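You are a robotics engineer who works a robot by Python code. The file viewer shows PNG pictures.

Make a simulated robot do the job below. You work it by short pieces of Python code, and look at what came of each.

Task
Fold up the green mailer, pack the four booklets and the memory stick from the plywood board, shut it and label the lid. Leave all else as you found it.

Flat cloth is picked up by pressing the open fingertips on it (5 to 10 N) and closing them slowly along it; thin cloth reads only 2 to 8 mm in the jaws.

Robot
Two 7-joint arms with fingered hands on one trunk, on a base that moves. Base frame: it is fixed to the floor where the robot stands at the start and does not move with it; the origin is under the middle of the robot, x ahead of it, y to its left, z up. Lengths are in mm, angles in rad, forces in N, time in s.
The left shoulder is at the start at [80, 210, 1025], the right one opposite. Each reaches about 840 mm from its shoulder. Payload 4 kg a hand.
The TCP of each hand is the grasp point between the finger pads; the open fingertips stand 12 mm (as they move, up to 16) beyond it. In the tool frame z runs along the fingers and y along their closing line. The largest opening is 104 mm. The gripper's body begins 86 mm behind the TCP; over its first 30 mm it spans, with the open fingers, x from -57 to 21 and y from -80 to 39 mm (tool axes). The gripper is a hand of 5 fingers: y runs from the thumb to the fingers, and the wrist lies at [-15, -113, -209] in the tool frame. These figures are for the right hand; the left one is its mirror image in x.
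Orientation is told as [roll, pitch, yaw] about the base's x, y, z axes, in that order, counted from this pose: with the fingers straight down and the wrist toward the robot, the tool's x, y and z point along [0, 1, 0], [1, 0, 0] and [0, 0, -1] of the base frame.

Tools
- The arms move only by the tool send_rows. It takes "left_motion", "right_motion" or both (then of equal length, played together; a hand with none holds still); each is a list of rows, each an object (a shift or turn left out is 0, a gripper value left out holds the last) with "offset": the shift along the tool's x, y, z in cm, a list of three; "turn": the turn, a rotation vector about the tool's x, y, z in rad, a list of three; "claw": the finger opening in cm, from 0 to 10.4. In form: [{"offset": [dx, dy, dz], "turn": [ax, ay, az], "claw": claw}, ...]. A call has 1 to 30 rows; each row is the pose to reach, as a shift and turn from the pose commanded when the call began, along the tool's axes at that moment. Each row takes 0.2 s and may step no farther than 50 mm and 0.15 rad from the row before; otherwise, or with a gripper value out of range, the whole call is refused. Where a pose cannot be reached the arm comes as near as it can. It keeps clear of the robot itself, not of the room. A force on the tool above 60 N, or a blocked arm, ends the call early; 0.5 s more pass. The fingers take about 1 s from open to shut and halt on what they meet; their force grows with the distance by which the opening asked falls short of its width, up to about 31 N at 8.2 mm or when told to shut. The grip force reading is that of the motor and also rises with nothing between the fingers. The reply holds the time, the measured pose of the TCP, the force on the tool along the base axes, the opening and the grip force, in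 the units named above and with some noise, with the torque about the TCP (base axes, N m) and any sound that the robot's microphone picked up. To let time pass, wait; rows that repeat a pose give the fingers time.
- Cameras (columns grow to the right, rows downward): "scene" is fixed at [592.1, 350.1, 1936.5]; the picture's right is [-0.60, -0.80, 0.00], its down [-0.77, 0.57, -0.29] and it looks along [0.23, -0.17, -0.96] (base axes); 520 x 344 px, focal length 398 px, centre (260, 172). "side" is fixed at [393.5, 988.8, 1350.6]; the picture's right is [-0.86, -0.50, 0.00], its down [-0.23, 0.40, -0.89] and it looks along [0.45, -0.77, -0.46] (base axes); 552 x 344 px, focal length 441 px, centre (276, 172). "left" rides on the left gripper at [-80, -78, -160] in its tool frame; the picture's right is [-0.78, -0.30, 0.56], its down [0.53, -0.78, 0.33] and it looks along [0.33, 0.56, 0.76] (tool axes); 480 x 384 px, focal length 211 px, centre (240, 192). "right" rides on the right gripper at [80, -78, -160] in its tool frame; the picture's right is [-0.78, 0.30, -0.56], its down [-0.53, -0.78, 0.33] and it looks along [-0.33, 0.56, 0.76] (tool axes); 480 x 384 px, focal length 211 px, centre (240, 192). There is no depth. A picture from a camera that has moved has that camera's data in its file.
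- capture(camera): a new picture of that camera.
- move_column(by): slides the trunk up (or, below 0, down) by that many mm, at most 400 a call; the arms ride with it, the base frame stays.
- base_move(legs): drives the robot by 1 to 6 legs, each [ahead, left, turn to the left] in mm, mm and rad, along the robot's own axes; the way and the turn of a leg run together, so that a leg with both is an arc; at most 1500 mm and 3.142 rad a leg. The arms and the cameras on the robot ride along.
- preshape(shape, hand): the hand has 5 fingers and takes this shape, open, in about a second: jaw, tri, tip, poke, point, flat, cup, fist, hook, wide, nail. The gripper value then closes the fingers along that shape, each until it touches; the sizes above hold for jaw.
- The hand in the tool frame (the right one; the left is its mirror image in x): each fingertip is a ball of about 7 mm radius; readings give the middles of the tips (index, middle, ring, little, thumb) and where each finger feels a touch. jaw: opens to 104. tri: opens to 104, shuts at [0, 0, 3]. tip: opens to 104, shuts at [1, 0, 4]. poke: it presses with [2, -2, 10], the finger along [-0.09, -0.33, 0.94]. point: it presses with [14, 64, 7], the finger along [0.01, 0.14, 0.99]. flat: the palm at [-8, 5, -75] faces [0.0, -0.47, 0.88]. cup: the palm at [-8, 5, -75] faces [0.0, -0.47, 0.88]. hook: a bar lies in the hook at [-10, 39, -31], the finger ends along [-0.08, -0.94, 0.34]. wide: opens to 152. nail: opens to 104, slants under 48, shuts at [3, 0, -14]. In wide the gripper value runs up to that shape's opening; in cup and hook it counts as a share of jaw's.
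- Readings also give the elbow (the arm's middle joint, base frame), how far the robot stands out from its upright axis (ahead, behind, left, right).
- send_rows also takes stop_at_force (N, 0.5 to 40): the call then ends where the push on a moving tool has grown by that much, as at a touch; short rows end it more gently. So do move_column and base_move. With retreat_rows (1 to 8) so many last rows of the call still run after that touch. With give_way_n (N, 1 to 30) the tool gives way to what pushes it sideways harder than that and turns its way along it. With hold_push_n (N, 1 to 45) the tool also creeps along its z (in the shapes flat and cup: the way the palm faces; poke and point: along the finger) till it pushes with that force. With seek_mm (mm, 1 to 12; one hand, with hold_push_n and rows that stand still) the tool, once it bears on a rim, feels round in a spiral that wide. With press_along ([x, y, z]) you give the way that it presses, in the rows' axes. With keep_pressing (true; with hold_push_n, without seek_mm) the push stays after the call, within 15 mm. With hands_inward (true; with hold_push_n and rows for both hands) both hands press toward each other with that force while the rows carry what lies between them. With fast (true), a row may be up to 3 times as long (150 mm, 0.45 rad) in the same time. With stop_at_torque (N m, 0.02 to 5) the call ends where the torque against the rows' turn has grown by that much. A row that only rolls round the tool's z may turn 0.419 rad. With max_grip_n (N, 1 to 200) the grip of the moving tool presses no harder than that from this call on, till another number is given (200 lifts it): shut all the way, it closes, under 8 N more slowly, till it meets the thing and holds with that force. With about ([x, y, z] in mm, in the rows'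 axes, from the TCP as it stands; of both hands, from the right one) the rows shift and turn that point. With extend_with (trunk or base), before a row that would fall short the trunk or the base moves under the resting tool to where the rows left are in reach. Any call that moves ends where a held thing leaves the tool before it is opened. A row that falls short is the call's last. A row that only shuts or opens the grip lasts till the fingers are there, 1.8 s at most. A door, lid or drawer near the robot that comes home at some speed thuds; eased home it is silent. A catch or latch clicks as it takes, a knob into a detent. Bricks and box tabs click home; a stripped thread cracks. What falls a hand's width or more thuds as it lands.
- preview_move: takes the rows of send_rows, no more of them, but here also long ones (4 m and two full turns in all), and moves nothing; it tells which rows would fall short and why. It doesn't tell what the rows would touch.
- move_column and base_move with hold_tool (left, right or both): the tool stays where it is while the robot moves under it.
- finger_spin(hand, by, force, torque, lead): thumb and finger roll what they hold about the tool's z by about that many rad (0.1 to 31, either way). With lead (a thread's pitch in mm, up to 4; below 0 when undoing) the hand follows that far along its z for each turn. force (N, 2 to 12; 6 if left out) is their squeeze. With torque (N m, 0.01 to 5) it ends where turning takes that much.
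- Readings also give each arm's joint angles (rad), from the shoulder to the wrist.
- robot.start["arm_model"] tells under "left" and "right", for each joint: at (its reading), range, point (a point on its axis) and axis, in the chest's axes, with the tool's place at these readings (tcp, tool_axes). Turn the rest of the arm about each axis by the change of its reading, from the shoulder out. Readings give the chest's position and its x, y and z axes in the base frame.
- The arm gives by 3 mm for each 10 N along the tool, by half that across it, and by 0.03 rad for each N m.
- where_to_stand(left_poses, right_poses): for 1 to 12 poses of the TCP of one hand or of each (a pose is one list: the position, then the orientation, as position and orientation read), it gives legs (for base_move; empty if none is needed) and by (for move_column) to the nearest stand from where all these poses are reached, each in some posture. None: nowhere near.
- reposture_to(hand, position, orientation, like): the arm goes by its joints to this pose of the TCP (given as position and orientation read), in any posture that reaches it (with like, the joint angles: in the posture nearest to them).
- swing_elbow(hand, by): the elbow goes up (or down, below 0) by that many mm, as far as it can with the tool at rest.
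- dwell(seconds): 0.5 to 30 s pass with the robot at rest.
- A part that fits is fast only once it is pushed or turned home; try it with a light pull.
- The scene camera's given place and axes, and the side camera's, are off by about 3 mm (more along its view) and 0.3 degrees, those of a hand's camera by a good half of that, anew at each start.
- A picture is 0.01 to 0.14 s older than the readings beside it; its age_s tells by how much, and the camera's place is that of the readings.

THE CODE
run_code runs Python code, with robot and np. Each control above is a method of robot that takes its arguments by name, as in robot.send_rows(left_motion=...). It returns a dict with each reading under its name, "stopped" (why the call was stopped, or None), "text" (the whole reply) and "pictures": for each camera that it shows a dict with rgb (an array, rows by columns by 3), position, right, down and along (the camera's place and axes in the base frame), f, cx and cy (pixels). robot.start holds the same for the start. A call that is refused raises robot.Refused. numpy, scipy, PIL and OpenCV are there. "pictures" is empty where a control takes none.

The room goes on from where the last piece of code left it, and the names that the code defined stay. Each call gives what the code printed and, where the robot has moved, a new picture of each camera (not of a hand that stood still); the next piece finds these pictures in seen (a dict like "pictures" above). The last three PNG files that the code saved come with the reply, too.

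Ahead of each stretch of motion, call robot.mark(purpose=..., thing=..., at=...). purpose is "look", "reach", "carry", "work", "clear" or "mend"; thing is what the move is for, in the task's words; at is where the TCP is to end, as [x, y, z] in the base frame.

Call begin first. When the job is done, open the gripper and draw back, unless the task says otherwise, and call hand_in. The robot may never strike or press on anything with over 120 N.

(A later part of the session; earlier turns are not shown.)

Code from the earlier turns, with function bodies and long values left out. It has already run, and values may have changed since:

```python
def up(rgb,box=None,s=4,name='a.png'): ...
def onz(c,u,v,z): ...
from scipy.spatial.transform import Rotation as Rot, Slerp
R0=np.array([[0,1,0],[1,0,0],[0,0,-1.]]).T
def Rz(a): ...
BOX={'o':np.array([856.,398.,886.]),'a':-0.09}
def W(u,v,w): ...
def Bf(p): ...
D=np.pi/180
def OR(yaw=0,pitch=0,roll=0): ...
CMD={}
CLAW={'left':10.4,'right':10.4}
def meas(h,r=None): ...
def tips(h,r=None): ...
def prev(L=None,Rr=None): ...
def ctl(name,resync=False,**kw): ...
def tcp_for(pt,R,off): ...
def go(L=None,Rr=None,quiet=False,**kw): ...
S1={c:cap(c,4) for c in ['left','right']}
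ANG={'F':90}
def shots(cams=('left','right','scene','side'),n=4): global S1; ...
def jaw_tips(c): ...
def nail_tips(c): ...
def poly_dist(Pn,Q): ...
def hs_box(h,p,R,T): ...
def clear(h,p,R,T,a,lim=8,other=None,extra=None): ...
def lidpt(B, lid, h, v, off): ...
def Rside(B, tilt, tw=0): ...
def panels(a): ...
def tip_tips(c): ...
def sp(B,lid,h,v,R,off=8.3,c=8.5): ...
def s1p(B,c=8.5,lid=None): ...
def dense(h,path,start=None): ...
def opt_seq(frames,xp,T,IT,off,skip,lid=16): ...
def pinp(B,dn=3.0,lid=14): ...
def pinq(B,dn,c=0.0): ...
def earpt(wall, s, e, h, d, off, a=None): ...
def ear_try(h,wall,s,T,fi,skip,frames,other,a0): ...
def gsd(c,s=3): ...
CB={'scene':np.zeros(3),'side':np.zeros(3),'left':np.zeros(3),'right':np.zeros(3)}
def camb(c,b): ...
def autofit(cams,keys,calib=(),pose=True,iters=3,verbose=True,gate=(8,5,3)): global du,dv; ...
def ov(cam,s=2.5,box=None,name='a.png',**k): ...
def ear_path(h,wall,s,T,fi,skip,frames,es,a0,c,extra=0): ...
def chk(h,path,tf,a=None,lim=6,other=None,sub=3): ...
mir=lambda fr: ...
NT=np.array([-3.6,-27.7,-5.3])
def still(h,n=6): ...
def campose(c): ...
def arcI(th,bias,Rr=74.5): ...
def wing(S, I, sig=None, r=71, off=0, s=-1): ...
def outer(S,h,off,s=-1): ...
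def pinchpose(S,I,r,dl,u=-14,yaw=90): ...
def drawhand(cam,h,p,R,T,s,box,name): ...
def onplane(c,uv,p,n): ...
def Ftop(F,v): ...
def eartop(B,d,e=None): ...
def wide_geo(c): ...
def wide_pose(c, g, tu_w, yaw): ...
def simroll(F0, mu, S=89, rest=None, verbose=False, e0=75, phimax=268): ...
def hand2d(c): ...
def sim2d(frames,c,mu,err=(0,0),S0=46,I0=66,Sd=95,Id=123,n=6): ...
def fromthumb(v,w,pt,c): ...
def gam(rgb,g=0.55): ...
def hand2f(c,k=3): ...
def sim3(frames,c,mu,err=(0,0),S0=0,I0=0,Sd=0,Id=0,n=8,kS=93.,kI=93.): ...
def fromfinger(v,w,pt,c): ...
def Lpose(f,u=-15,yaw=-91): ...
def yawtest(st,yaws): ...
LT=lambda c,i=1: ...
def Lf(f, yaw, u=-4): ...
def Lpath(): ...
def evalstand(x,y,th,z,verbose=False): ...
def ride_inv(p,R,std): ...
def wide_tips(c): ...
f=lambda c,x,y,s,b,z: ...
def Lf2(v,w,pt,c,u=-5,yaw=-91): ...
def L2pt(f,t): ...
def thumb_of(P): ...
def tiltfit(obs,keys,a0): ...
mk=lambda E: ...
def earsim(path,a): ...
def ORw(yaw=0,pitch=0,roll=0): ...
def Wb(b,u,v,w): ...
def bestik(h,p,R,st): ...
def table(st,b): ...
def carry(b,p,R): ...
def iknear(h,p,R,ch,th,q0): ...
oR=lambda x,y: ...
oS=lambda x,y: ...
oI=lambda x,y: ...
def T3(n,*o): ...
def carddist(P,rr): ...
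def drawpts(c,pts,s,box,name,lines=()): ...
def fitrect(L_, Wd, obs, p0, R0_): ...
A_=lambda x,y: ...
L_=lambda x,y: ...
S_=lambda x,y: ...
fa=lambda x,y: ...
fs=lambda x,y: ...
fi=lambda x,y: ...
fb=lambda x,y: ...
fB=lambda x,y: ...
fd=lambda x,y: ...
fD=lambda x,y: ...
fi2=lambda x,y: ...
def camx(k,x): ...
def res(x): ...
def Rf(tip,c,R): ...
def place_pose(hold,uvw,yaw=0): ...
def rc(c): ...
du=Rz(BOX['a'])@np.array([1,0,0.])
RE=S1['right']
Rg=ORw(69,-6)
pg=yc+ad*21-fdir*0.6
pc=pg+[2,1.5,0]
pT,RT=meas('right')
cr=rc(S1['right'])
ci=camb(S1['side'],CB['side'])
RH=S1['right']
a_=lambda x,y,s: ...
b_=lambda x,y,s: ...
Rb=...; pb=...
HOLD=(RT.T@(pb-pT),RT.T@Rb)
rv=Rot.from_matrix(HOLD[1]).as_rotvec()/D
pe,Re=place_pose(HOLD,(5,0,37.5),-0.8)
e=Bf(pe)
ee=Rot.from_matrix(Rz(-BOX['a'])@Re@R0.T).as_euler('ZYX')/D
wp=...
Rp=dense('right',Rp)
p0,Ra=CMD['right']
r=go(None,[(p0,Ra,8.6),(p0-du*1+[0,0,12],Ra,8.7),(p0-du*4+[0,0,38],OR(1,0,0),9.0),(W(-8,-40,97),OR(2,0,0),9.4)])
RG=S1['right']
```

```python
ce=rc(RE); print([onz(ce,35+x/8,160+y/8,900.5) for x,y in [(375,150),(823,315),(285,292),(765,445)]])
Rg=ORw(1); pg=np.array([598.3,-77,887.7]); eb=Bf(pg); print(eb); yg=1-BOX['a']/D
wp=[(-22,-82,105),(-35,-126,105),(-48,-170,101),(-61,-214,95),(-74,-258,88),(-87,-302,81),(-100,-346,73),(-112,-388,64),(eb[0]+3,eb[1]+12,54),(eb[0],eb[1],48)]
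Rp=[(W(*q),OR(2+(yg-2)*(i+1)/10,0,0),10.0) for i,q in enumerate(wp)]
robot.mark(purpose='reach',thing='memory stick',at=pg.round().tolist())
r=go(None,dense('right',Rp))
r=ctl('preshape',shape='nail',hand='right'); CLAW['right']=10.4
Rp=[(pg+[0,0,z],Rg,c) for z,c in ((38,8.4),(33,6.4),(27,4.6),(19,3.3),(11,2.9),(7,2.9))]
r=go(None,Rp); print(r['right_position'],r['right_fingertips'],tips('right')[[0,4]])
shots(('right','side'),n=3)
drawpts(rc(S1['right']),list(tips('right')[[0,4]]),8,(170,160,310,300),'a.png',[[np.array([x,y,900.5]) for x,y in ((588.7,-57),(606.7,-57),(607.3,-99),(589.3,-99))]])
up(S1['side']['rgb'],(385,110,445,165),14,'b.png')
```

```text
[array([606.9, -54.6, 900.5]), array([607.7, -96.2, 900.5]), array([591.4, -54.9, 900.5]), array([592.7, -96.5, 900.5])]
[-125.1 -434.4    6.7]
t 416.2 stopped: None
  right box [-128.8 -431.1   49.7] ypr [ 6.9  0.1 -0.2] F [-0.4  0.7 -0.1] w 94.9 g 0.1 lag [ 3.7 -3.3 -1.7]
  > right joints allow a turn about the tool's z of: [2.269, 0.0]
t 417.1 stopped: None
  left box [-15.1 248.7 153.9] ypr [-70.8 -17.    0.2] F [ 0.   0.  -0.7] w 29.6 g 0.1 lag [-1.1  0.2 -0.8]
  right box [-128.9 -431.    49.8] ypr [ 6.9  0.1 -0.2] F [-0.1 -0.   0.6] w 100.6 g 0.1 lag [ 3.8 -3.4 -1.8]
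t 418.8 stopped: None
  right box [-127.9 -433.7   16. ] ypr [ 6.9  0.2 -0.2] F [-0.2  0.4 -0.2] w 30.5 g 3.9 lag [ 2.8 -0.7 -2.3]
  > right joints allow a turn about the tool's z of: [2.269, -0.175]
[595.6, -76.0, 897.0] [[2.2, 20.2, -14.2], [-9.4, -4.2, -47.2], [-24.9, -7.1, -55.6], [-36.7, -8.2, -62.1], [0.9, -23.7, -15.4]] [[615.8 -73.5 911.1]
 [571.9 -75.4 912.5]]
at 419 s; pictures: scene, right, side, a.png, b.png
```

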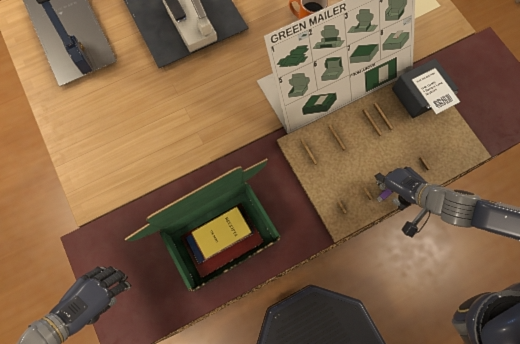

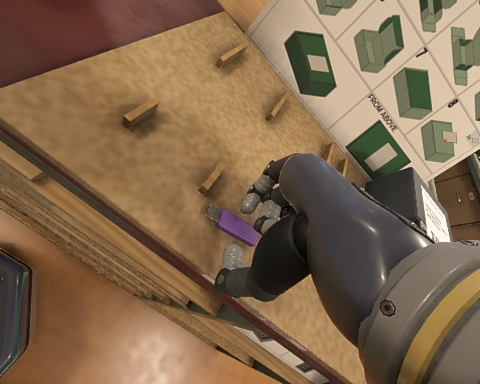

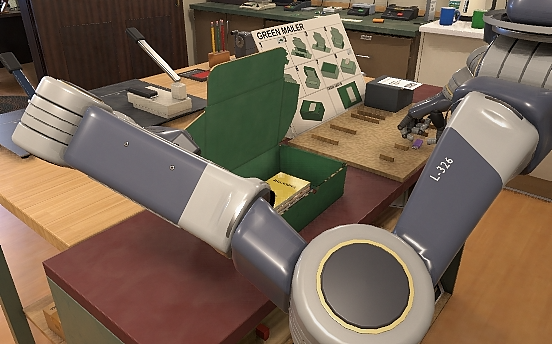

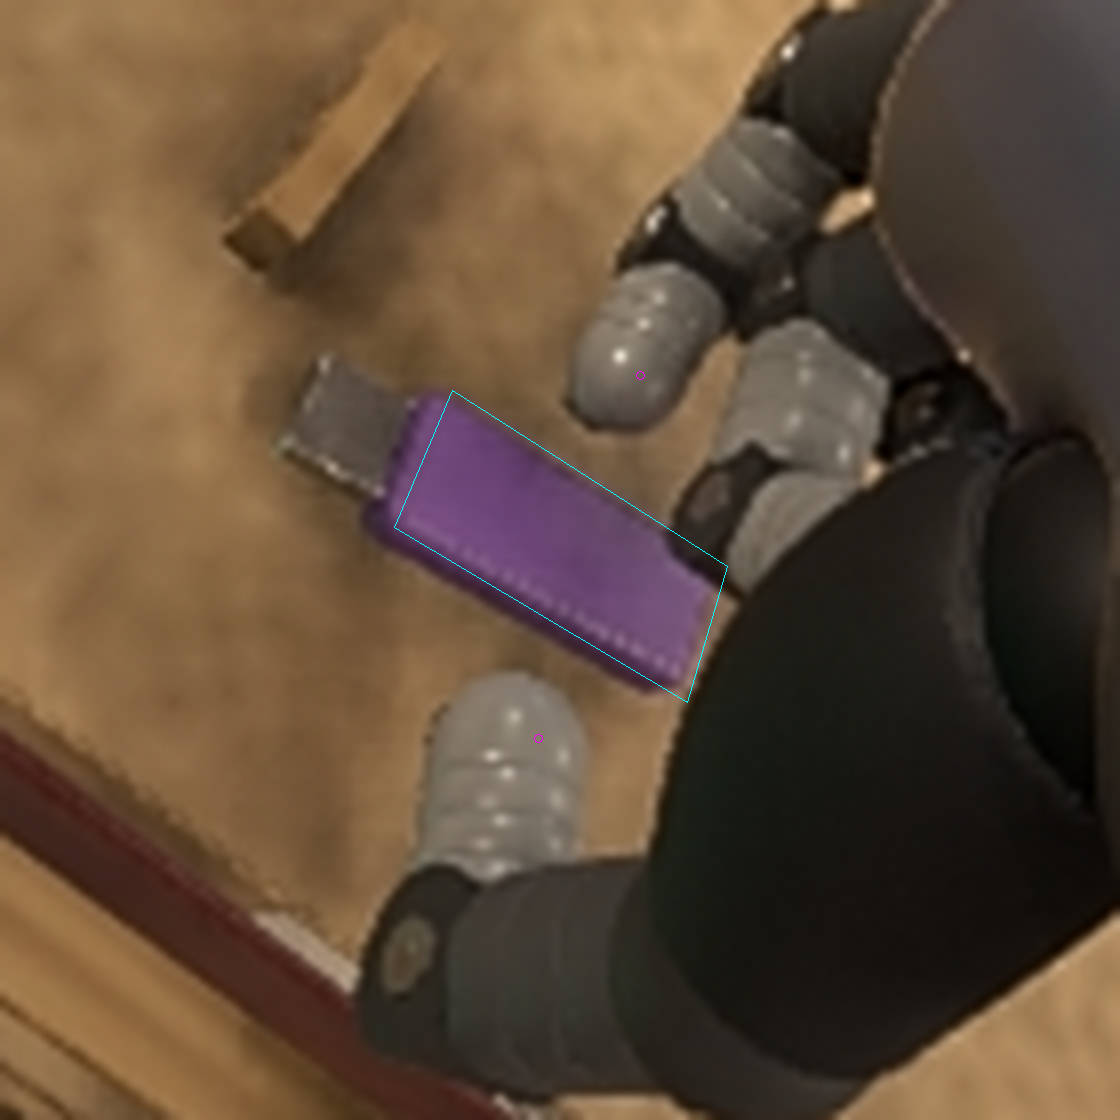

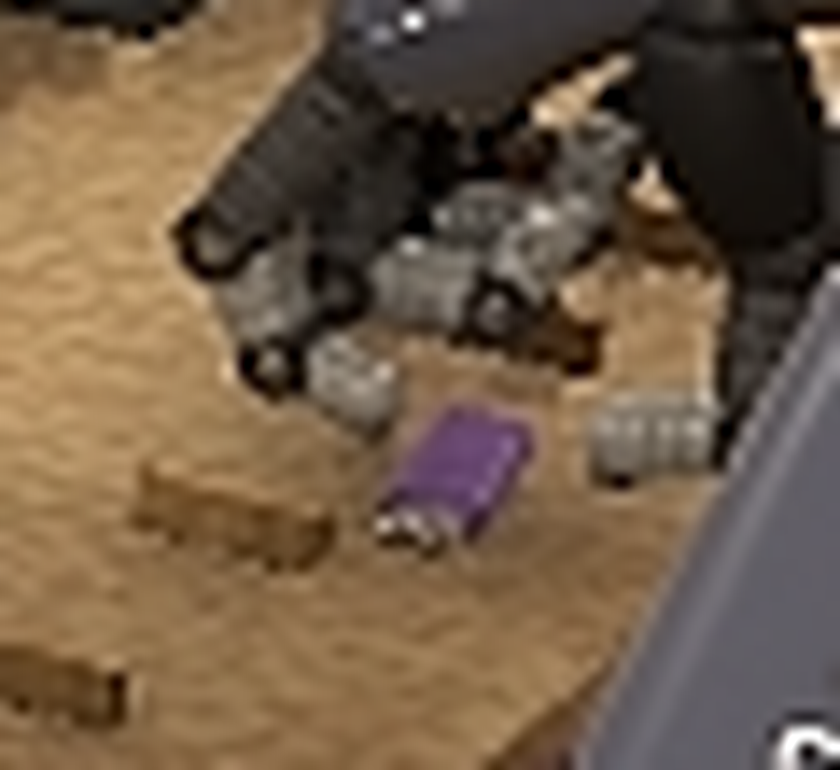

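```python
p0=CMD['right'][0]+[4.3,1.2,0]
r=go(None,[(p0-[0,0,2],Rg,2.9),(p0-[0,0,6],Rg,2.9)])
r=go(None,[(p0-[0,0,8],Rg,2.9)]*4,hold_push_n=3); print(r['right_position'],r.get('right_touch'))
p1=CMD['right'][0]
r=go(None,[(p1,Rg,0)]*2,hold_push_n=3,max_grip_n=5); print(r['right_position'],r['right_fingertips'],r.get('right_touch'))
p1=CMD['right'][0]
if r['right_width']>10:
    robot.mark(purpose='carry',thing='memory stick',at=W(5,0,33).round().tolist())
    r=go(None,[(p1+[0,0,z],Rg,0) for z in (8,16,24,32)]); print(r['right_fingertips'],r.get('right_touch'))
shots(('right','side'),n=3)
up(S1['right']['rgb'],(170,160,310,300),8,'a.png'); up(S1['side']['rgb'],(385,100,445,155),14,'b.png')
```

```text
t 419.7 stopped: None
  right box [-125.  -431.8    8.4] ypr [ 6.9  0.2 -0.2] F [ 0.2 -0.5  1. ] w 29.2 g 0.1 lag [ 4.  -1.  -0.7]
  > right joints allow a turn about the tool's z of: [2.269, -0.175]
t 421.0 stopped: None
  right box [-123.  -431.9    4.6] ypr [ 7.  -0.1 -0.2] F [1.4 0.  3.7] w 29.2 g 0.1 lag [ 2.  -0.9 -1.1]
  > left_mean force: [-0.17, -0.07, 0.01]
  > right_mean force: [0.68, -0.29, 1.49]
  > right_touch: [[5.9, 16.6, -7.1], -, -, -, -]
  > right joints allow a turn about the tool's z of: [2.269, -0.175]
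[600.7, -74.7, 885.6] [[5.9, 16.6, -7.1], None, None, None, None]
t 422.3 stopped: None
  right box [-122.9 -432.     4.6] ypr [ 6.9 -0.1 -0.2] F [ 2.  -0.4  3.6] w 14.9 g 5.1 lag [ 2.  -0.8 -1.1]
  > left_mean force: [-0.01, -0.08, 0.1]
  > right_mean force: [1.35, -0.3, 3.56]
  > right_touch: [[4.0, 11.6, -8.8], -, -, -, [3.1, -10.2, -15.1]]
  > right joints allow a turn about the tool's z of: [2.269, -0.175]
[600.7, -74.8, 885.6] [[2.6, 13.1, -13.6], [-8.8, -4.2, -50.6], [-25.3, -7.1, -57.8], [-36.4, -8.2, -65.0], [2.9, -16.5, -14.6]] [[4.0, 11.6, -8.8], None, None, None, [3.1, -10.2, -15.1]]
t 423.7 stopped: None
  right box [-124.2 -430.9   34.4] ypr [ 6.9  0.1 -0.2] F [-0.4  0.1 -0.3] w 13.1 g 5.6 lag [ 3.2 -1.9  1.1]
  > right_touch: [[2.2, 9.6, -11.9], -, -, -, [2.5, -8.5, -13.0]]
  > right joints allow a turn about the tool's z of: [2.269, 0.0]
[[2.3, 13.9, -12.8], [-9.2, -2.5, -56.9], [-25.3, -5.5, -63.8], [-37.0, -5.8, -69.5], [3.2, -15.1, -14.5]] [[2.2, 9.6, -11.9], None, None, None, [2.5, -8.5, -13.0]]
at 424 s; pictures: scene, right, side, a.png, b.png
```

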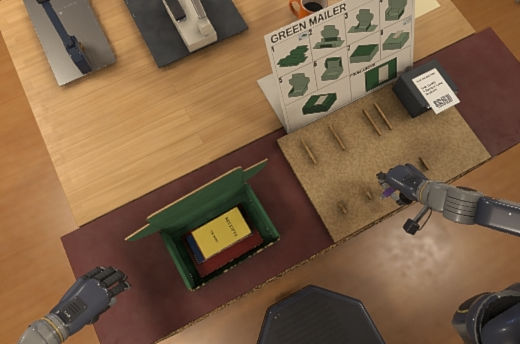

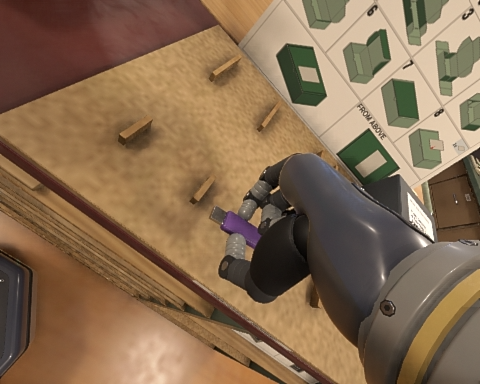

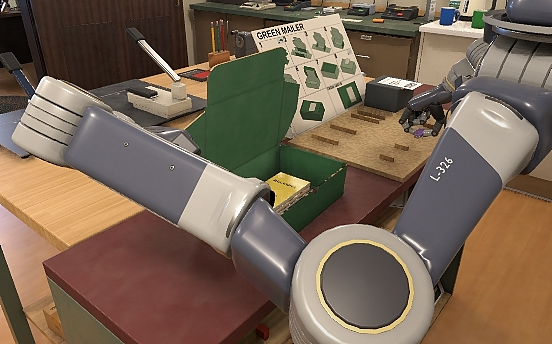

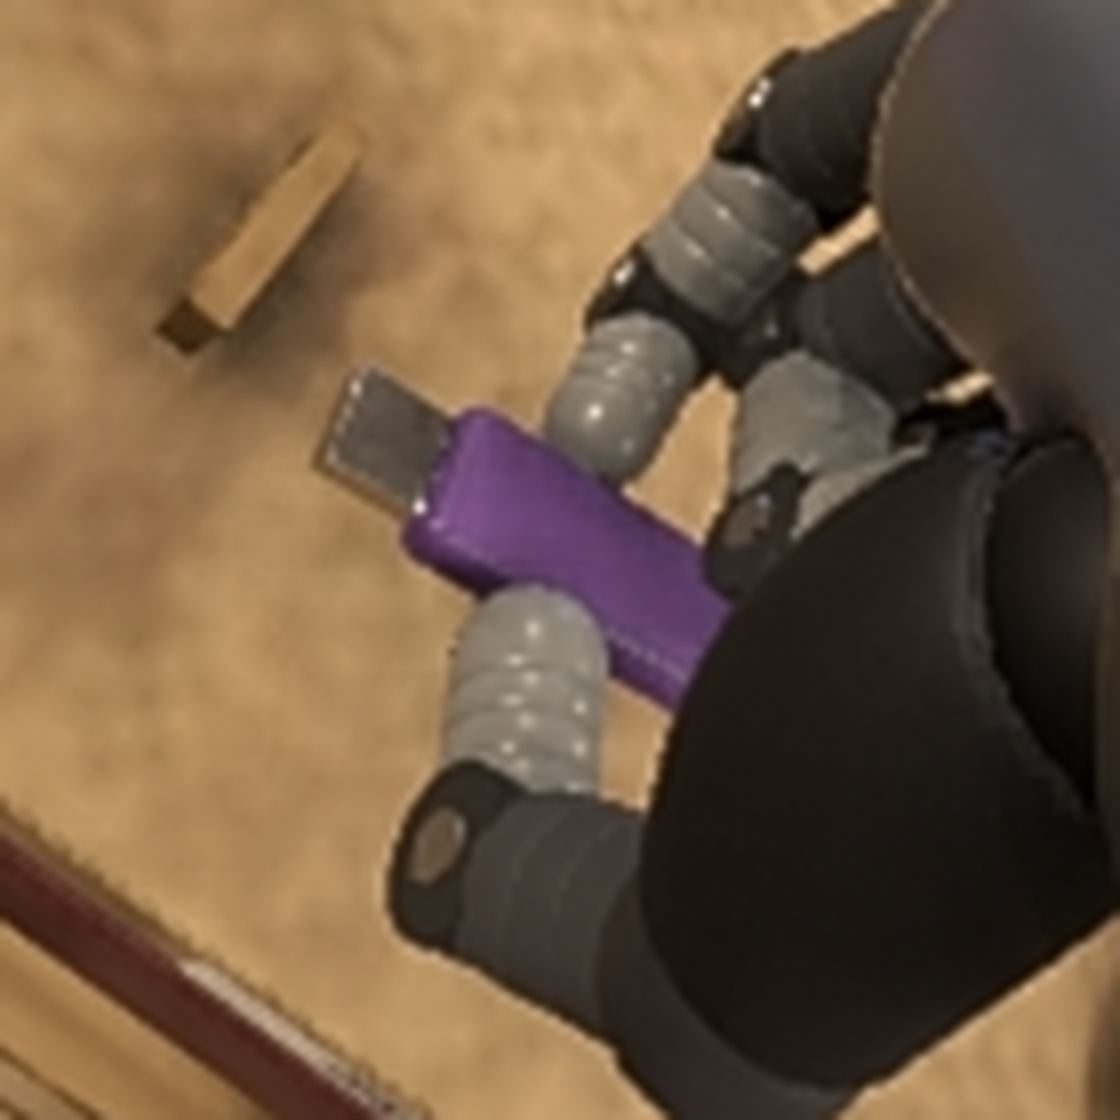

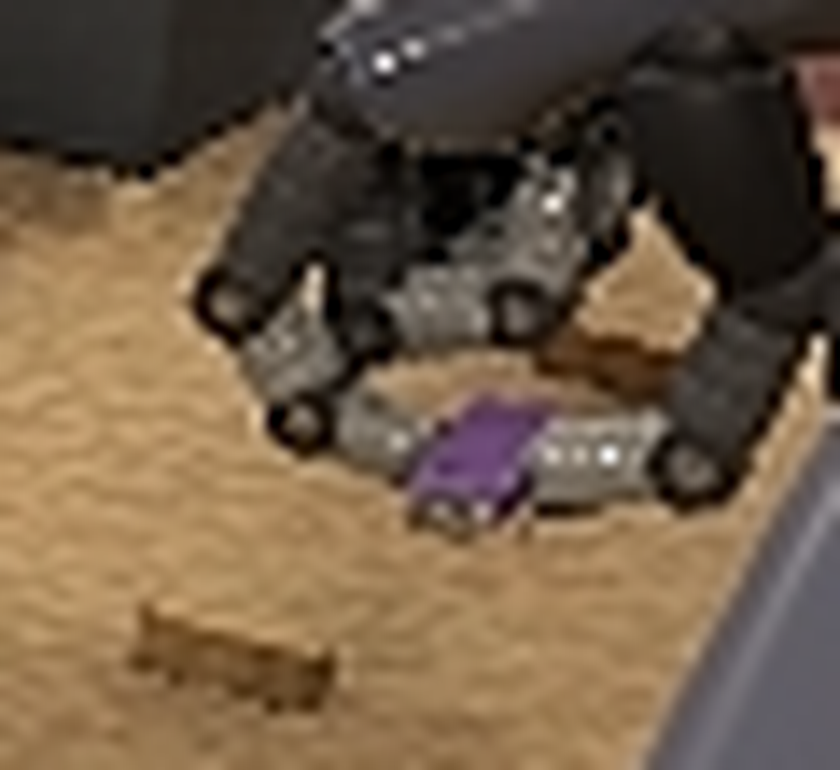

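```python
wp=[(-115,-405,54),(-104,-364,70),(-92,-320,82),(-79,-275,91),(-66,-230,97),(-53,-185,100),(-40,-140,100),(-27,-96,97),(-14,-55,90),(-2,-20,76),(4,-3,56),(5,0,42),(5,0,37)]
Rp=[(W(*q),OR(7*(1-min(1,(i+1)/10)),0,0),0) for i,q in enumerate(wp)]
print(chk('right',Rp,lambda c:nail_tips(1.5),ANG,12))
r=go(None,dense('right',Rp)); print(r.get('right_touch'))
Re=OR(0,0,0)
if not r['stopped']:
    r=go(None,[(W(5,0,w),Re,0) for w in (34,31.5,29,27,25)],stop_at_force=2); print(r.get('right_touch'))
shots(('right','left'),n=2)
up(S1['right']['rgb'],(130,130,330,330),5,'a.png'); up(gam(S1['left']['rgb'],0.8),(200,30,380,230),4,'b.png')
```

```text
{}
t 428.0 stopped: None
  right box [ 2.3  2.4 35.3] ypr [ 0.1 -0.2  0.1] F [-0.8 -0.6  0.1] w 13.0 g 4.7 lag [ 2.7 -2.4  1.7]
  > right_touch: [[1.6, 7.8, -12.0], -, -, -, [1.7, -10.2, -14.1]]
  > right joints allow a turn about the tool's z of: [1.571, -2.443]
[[1.6, 7.8, -12.0], None, None, None, [1.7, -10.2, -14.1]]
t 429.3 stopped: stopped in row 4 (right hand): the force on the tool changed by as much as was asked; the commanded pose now lies on the row's line, as far along as the tool got
  right box [ 4.1  1.5 29.1] ypr [ 0.  -0.2  0.1] F [0.2 0.  0.5] w 13.6 g 5.1 lag [-0.1 -0.  -0.1]
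  > right_touch: [[0.3, 7.8, -11.2], -, -, -, [2.4, -9.0, -14.0]]
  > right joints allow a turn about the tool's z of: [1.396, -2.443]
  > stopped in row 4 (right hand): the force on the tool changed by as much as was asked; the commanded pose now lies on the row's line, as far along as the tool got
[[0.3, 7.8, -11.2], None, None, None, [2.4, -9.0, -14.0]]
at 429 s; pictures: scene, right, side, a.png, b.png
```

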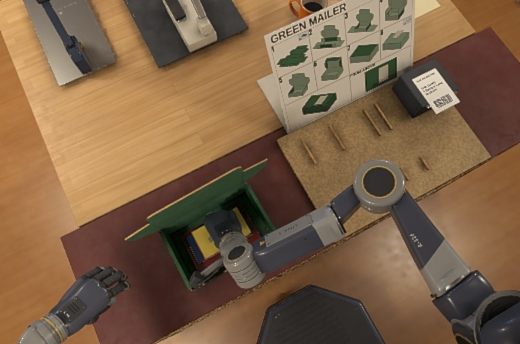

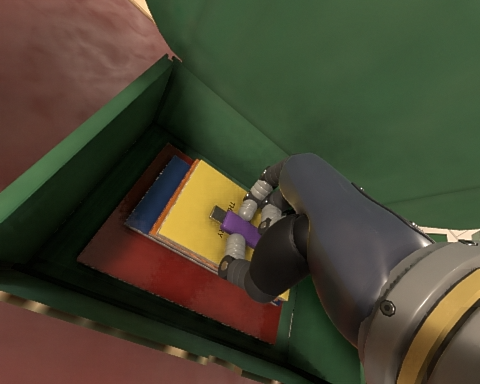

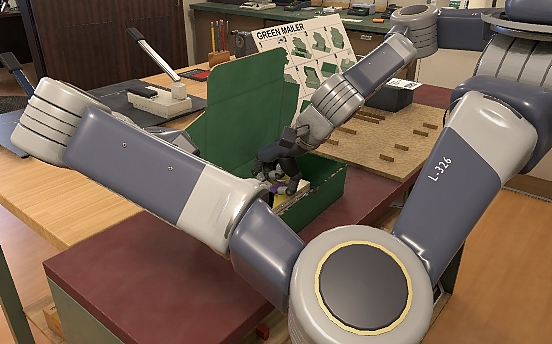

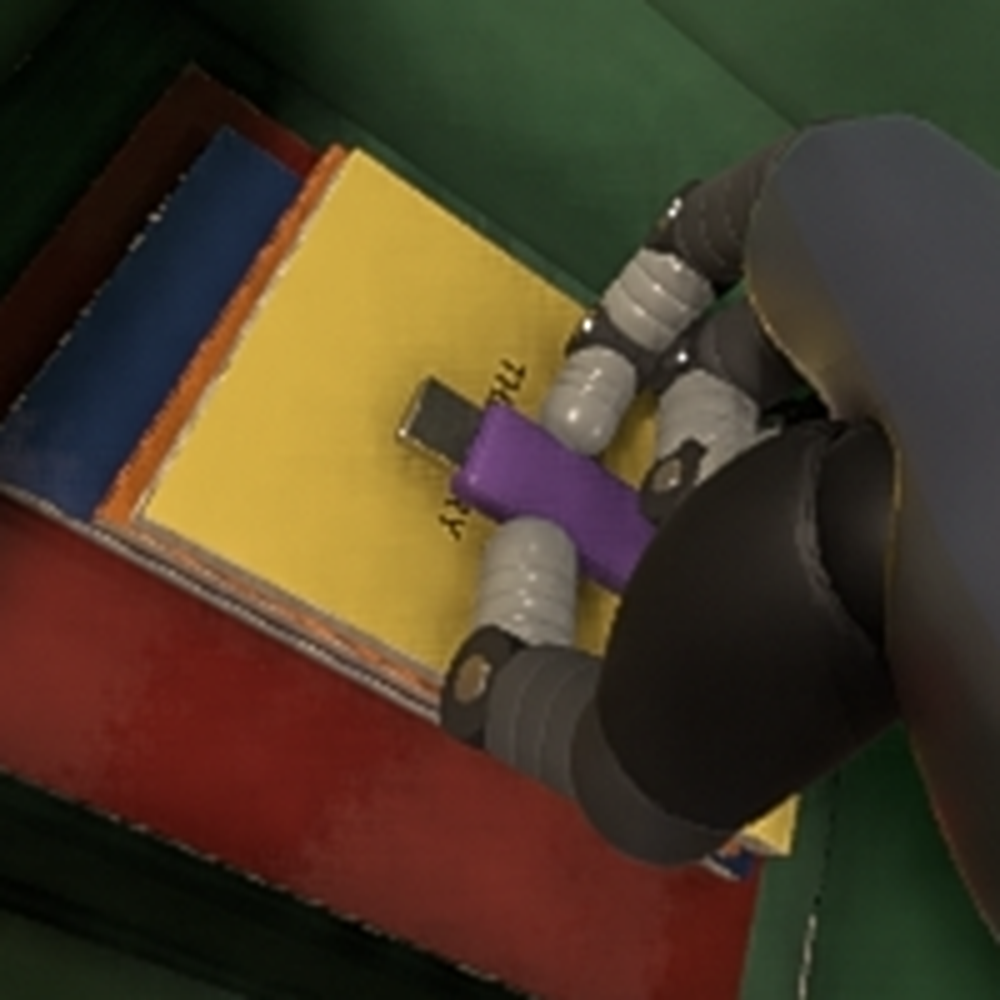

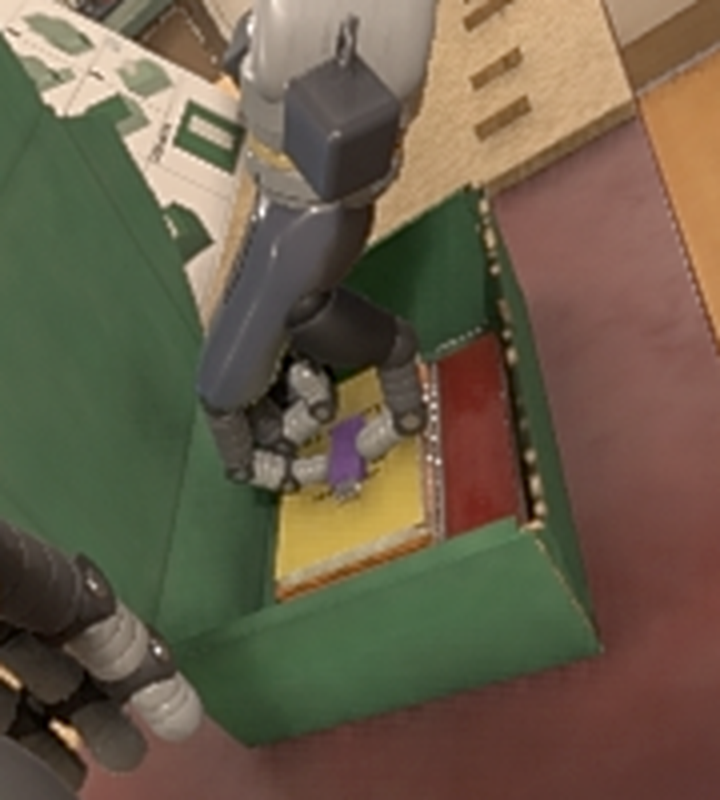

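```python
p0,Ra=CMD['right']
robot.mark(purpose='clear',thing='memory stick',at=W(-10,-30,95).round().tolist())
r=go(None,[(p0+[0,0,1],Ra,2.8),(p0+[0,0,12],Ra,3.0),(W(-3,-5,68),OR(3,-1,0),3.4),(W(-12,-32,100),OR(11,-3,0),4.2)],max_grip_n=10)
shots(('right',),n=3); RG=S1['right']
wp=[(-20,-72,122,19,-6,5.5),(-26,-114,136,27,-9,7),(-29,-156,146,35,-12,8.5),(-29,-196,152,43,-15,10),(-26,-230,156,51,-18,10.4)]
Rp=dense('right',mk(wp)); print(chk('right',Rp,nail_tips,ANG,15),clear('right',*Rp[-1][:2],jaw_tips(10.4),ANG,25))
robot.mark(purpose='reach',thing='lid flaps of the green mailer',at=W(85,-185,165).round().tolist())
r=go(None,Rp)
r=ctl('preshape',shape='jaw',hand='right'); CLAW['right']=10.4
shots(n=4)
ANG.update(F=86)
S1['rightC']=rc(S1['right'])
autofit(['left','rightC','scene','side'],['B','lid','T','fL','fR'],(),1,gate=(8,5,3))
ov('rightC',2.5,None,'a.png'); ov('left',4,(130,10,380,230),'b.png'); up(gam(RG['rgb'],0.8),None,2,'c.png')
```

```text
t 431.6 stopped: None
  right box [-10.5 -34.5 101.4] ypr [10.8 -2.8 -0.2] F [-0.7 -0.5 -1.2] w 41.9 g 0.0 lag [-1.5  2.5 -1.4]
  > right joints allow a turn about the tool's z of: [2.269, -2.967]
{} {}
t 434.6 stopped: None
  right box [ -28.8 -230.7  157.8] ypr [ 50.7 -17.5   0.3] F [ 0.1  0.6 -0.2] w 94.4 g 0.0 lag [ 2.8  0.7 -1.8]
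  > right joints allow a turn about the tool's z of: [0.0, -3.142]
t 435.6 stopped: None
  left box [-15.8 248.9 153.6] ypr [-70.9 -17.    0.2] F [-0.   0.2 -0.1] w 29.6 g 0.0 lag [-0.4 -0.  -0.5]
  right box [ -28.7 -230.6  157.8] ypr [ 50.7 -17.5   0.3] F [ 0.4 -0.5 -0.4] w 96.0 g 0.0 lag [ 2.7  0.6 -1.8]
[769.2 342.6 881. ] -0.1066 {'B': 85.3, 'lid': 13.1, 'T': -2.0, 'fL': 2.3, 'fR': 0.1} {'left': 209, 'rightC': 202, 'scene': 231, 'side': 153} med 0.99 {}
at 437 s; pictures: scene, right, side, a.png, b.png, c.png
```

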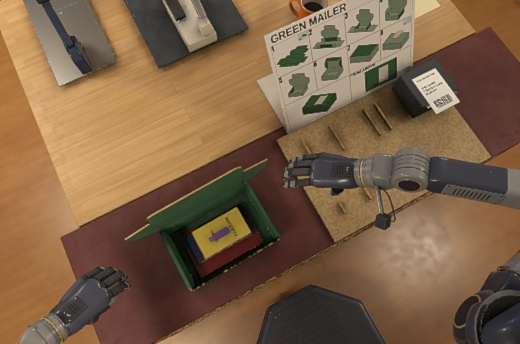

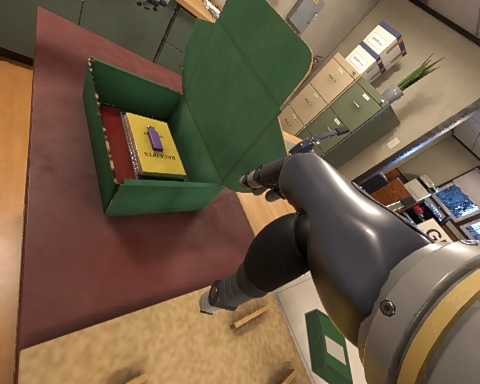

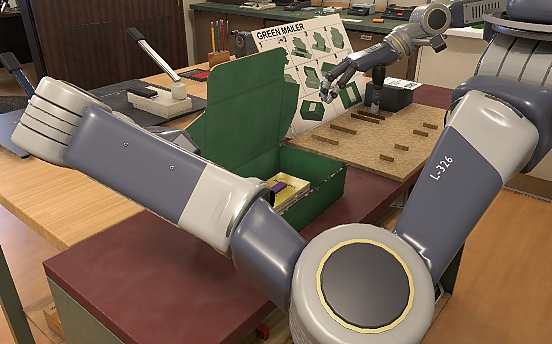

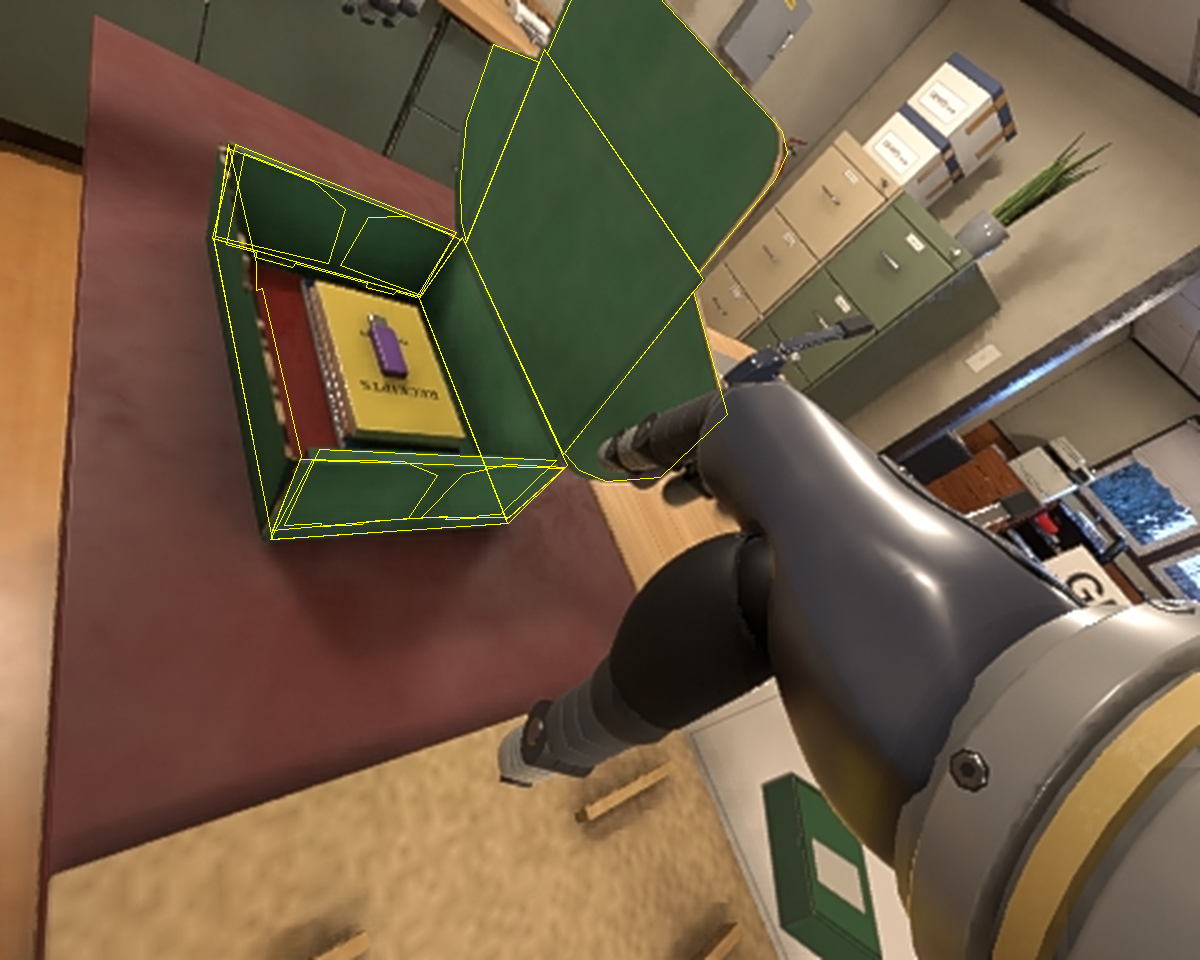

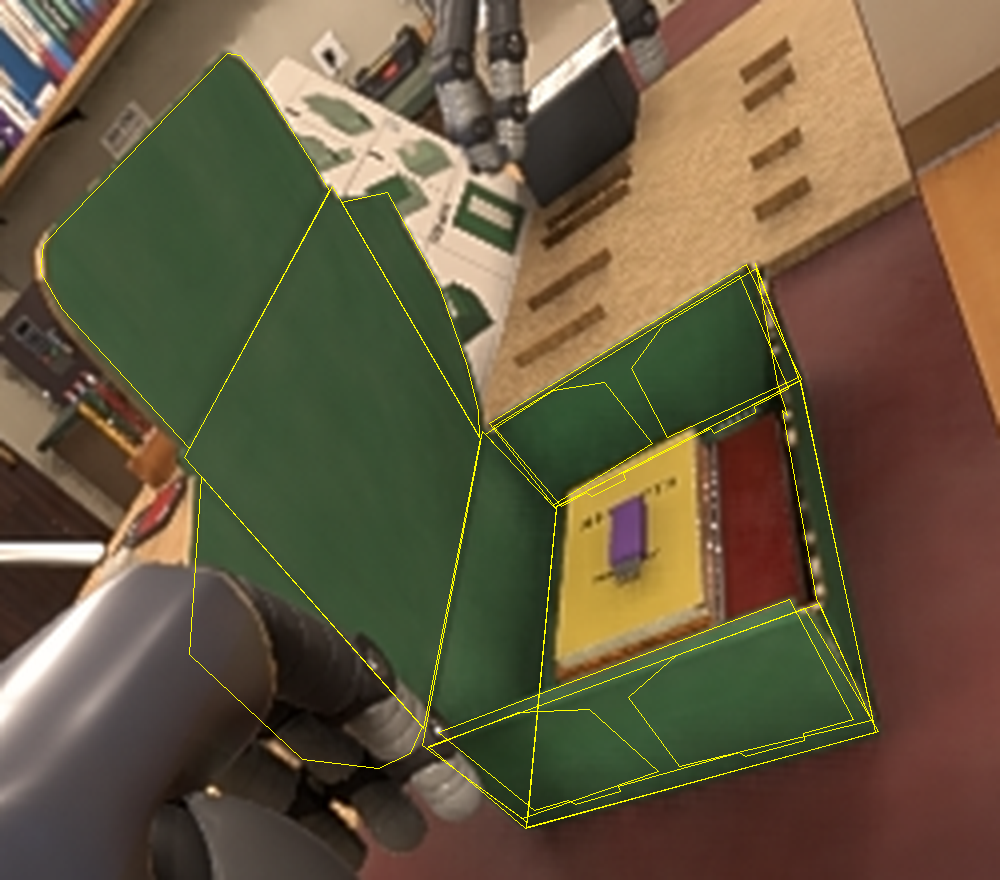

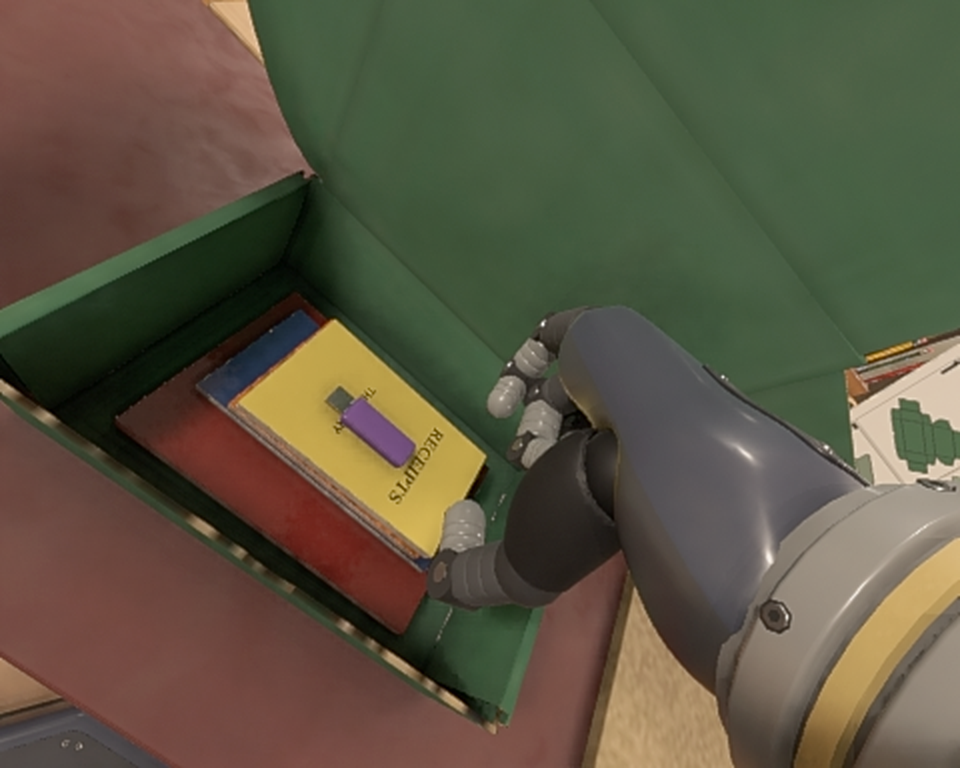

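```python
du=Rz(BOX['a'])@np.array([1,0,0.]); dv=Rz(BOX['a'])@np.array([0,1,0.])
ANG.update(B=87,lid=11,T=0,fL=0,fR=0,F=84.5)
def flappt(th,ph,x=105,r=49,o=8.5,hu=81.):
    t=th*D; f=ph*D; d=np.array([-np.sin(t),np.cos(t)]); m=np.array([-np.cos(t),-np.sin(t)])
    q=np.array([hu,75.7])+x*d+(r*np.sin(f)-o*np.cos(f))*m; return np.array([q[0],111+r*np.cos(f)+o*np.sin(f),q[1]])
def idxpose(h,q,yaw,pitch,c):
    s=1 if h=='left' else -1; R=OR(-s*yaw,pitch,0); off=jaw_tips(c)[0]*[-s,1,1]
    return tcp_for(W(q[0],s*q[1],q[2]),R,off),R,c
APP=[((22,212,158),58,-24,7.5),((52,205,168),62,-29,5.5),((76,195,176),65,-33,4.5),((86,177,180),65,-35,4.5)]
STT=[(8,-6),(11,10),(15,26),(18,42),(18,57),(17,71),(16,83),(17,92)]
def flap_path(h,app=APP,stt=STT):
    P=[idxpose(h,np.array(q,float),y,p,c if h=='right' else min(c,4.5)) for q,y,p,c in app]
    return P+[idxpose(h,flappt(t,f),65,-35,4.5) for t,f in stt]
def flapsim(h,path,ths):
    k='fL' if h=='left' else 'fR'; a=dict(ANG)
    for P,th in zip(path,ths):
        a['lid']=90+th-a['B']; names,Pb,rr=hs_box(h,P[0],P[1],jaw_tips(P[2])); who=''
        while a[k]<130:
            d=poly_dist(Pb,panels(a)[k])-rr-1.2
            if d.min()>=-0.3: break
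            a[k]+=1; who=names[d.argmin()]
        print(Bf(P[0]),'th',th,'phi',a[k],who,{kk:v for kk,v in clear(h,P[0],P[1],jaw_tips(P[2]),a,9).items() if k not in kk or not kk.startswith('idx')})
Rp=flap_path('right'); Lp=flap_path('left')
flapsim('right',Rp,[8]*4+[t for t,f in STT])
print(); flapsim('right',Rp,[8]*5+[14,22,28,26,22,20,20])
r=prev(dense('left',Lp),dense('right',Rp))
```

```text
[   5.  -250.5  143. ] th 8 phi 0  {}
[  42.5 -235.7  154.4] th 8 phi 0  {}
[  70.2 -221.6  163. ] th 8 phi 0  {}
[  80.4 -203.1  166.1] th 8 phi 0  {}
[  74.3 -185.   167.7] th 8 phi 0  {}
[  55.3 -186.9  164.9] th 11 phi 13 idx3 {}
[  34.9 -184.9  159.7] th 15 phi 29 idx3 {}
[  17.8 -179.2  153.5] th 18 phi 45 idx3 {}
[   8.3 -170.9  150.4] th 18 phi 59 idx3 {}
[   3.1 -161.1  149.5] th 17 phi 73 idx3 {}
[   0.7 -151.5  149.6] th 16 phi 84 idx3 {}
[  -2.4 -143.9  147.8] th 17 phi 93 idx3 {'mid2/fR': 7, 'mid3/fR': 7}

[   5.  -250.5  143. ] th 8 phi 0  {}
[  42.5 -235.7  154.4] th 8 phi 0  {}
[  70.2 -221.6  163. ] th 8 phi 0  {}
[  80.4 -203.1  166.1] th 8 phi 0  {}
[  74.3 -185.   167.7] th 8 phi 0  {}
[  55.3 -186.9  164.9] th 14 phi 7 idx3 {}
[  34.9 -184.9  159.7] th 22 phi 15 idx3 {}
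[  17.8 -179.2  153.5] th 28 phi 25 idx3 {}
[   8.3 -170.9  150.4] th 26 phi 48 idx3 {}
[   3.1 -161.1  149.5] th 22 phi 69 idx3 {}
[   0.7 -151.5  149.6] th 20 phi 83 idx3 {}
[  -2.4 -143.9  147.8] th 20 phi 94 idx2 {'mid2/fR': 7, 'mid3/fR': 7}
every row is in reach
left fingertips at the last pose, as now bent (base frame): [[783.0, 463.0, 1039.0], [799.0, 468.0, 1039.0], [815.0, 475.0, 1042.0], [826.0, 485.0, 1053.0], [777.0, 500.0, 1014.0]]
right fingertips at the last pose, as now bent (base frame): [[771.0, 243.0, 1060.0], [787.0, 236.0, 1061.0], [800.0, 225.0, 1064.0], [807.0, 207.0, 1078.0], [726.0, 157.0, 995.0]]
at 439 s; pictures: scene, side
```

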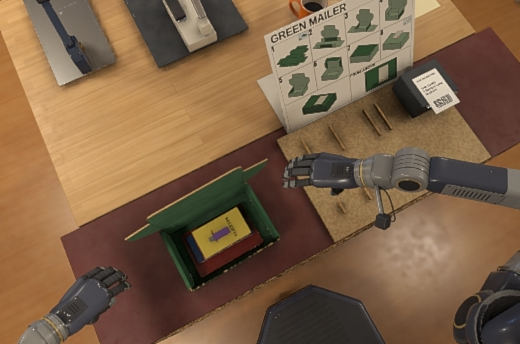

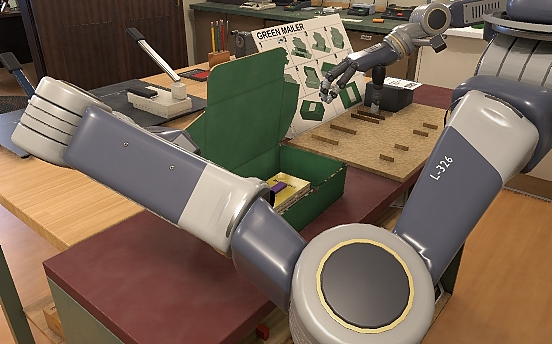

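```python
def fpath(h,stt,app=False):
    P=[]
    if app: P=[idxpose(h,np.array(q,float),y if h=='right' else 65+(65-y)*0.6,p*40/35,c if h=='right' else 4.5-0.3*(c-4.5)) for q,y,p,c in APP]
    return P+[idxpose(h,flappt(t,f),65,-40,4.5) for t,f in stt]
def sync2(Lp,Rp):
    outL=[];outR=[]; sL=(*CMD['left'],CLAW['left']); sR=(*CMD['right'],CLAW['right'])
    for a,b in zip(Lp,Rp):
        n=1
        for s_,e_ in ((sL,a),(sR,b)): n=max(n,int(np.ceil(np.linalg.norm(Rot.from_matrix(s_[1].T@e_[1]).as_rotvec())/0.145)),int(np.ceil(np.linalg.norm(e_[0]-s_[0])/47)))
        for s_,e_,o in ((sL,a,outL),(sR,b,outR)):
            rv=Rot.from_matrix(s_[1].T@e_[1]).as_rotvec()
            for i in range(1,n+1): t=i/n; o.append((s_[0]+(e_[0]-s_[0])*t,s_[1]@Rot.from_rotvec(rv*t).as_matrix(),s_[2]+(e_[2]-s_[2])*t))
        sL,sR=a,b
    return outL,outR
Lp,Rp=sync2(fpath('left',STT[:4],True),fpath('right',STT[:4],True)); print(len(Lp))
robot.mark(purpose='work',thing='lid flaps of the green mailer',at=Rp[-1][0].round().tolist())
r=go(Lp,Rp); print(Bf(tips('left')[0]),Bf(tips('right')[0]),flappt(18,42))
shots(n=3); S1['rightC']=rc(S1['right'])
ANG.update(lid=22,fL=38,fR=38)
autofit(['left','rightC','scene','side'],['B','lid','T','fL','fR'],(),0,gate=(12,7,4))
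ov('rightC',2.5,None,'a.png'); ov('left',2.5,None,'b.png'); ov('scene',5,(100,130,320,310),'c.png')
```

```text
9
t 441.6 stopped: None
  left box [ 18.6 176.7 150.5] ypr [-65.1 -39.9   0.1] F [-0.2  0.3  1.5] w 45.4 g 0.0 lag [-0.2  1.3  0.8]
  right box [  18.1 -180.6  152.1] ypr [ 64.2 -40.    0.7] F [ 0.7 -1.4  0.9] w 46.4 g 0.1 lag [ 0.2  2.5 -0.8]
  > left_touch: [[-9.3, 27.0, 4.8], -, -, -, -]
  > right_touch: [[11.7, 27.1, 4.6], -, -, -, -]
  > left joints allow a turn about the tool's z of: [1.92, -4.189]
  > right joints allow a turn about the tool's z of: [0.524, -2.618]
[ 24.  151.6 167.9] [  23.9 -154.2  168.7] [ 23.4 153.1 167.4]
[769.2 342.6 881. ] -0.1066 {'B': 95.3, 'lid': 9.4, 'T': 13.4, 'fL': 31.2, 'fR': 27.6} {'left': 169, 'rightC': 163, 'scene': 264, 'side': 112} med 1.22 {}
at 442 s; pictures: scene, right, left, side, a.png, b.png, c.png
```

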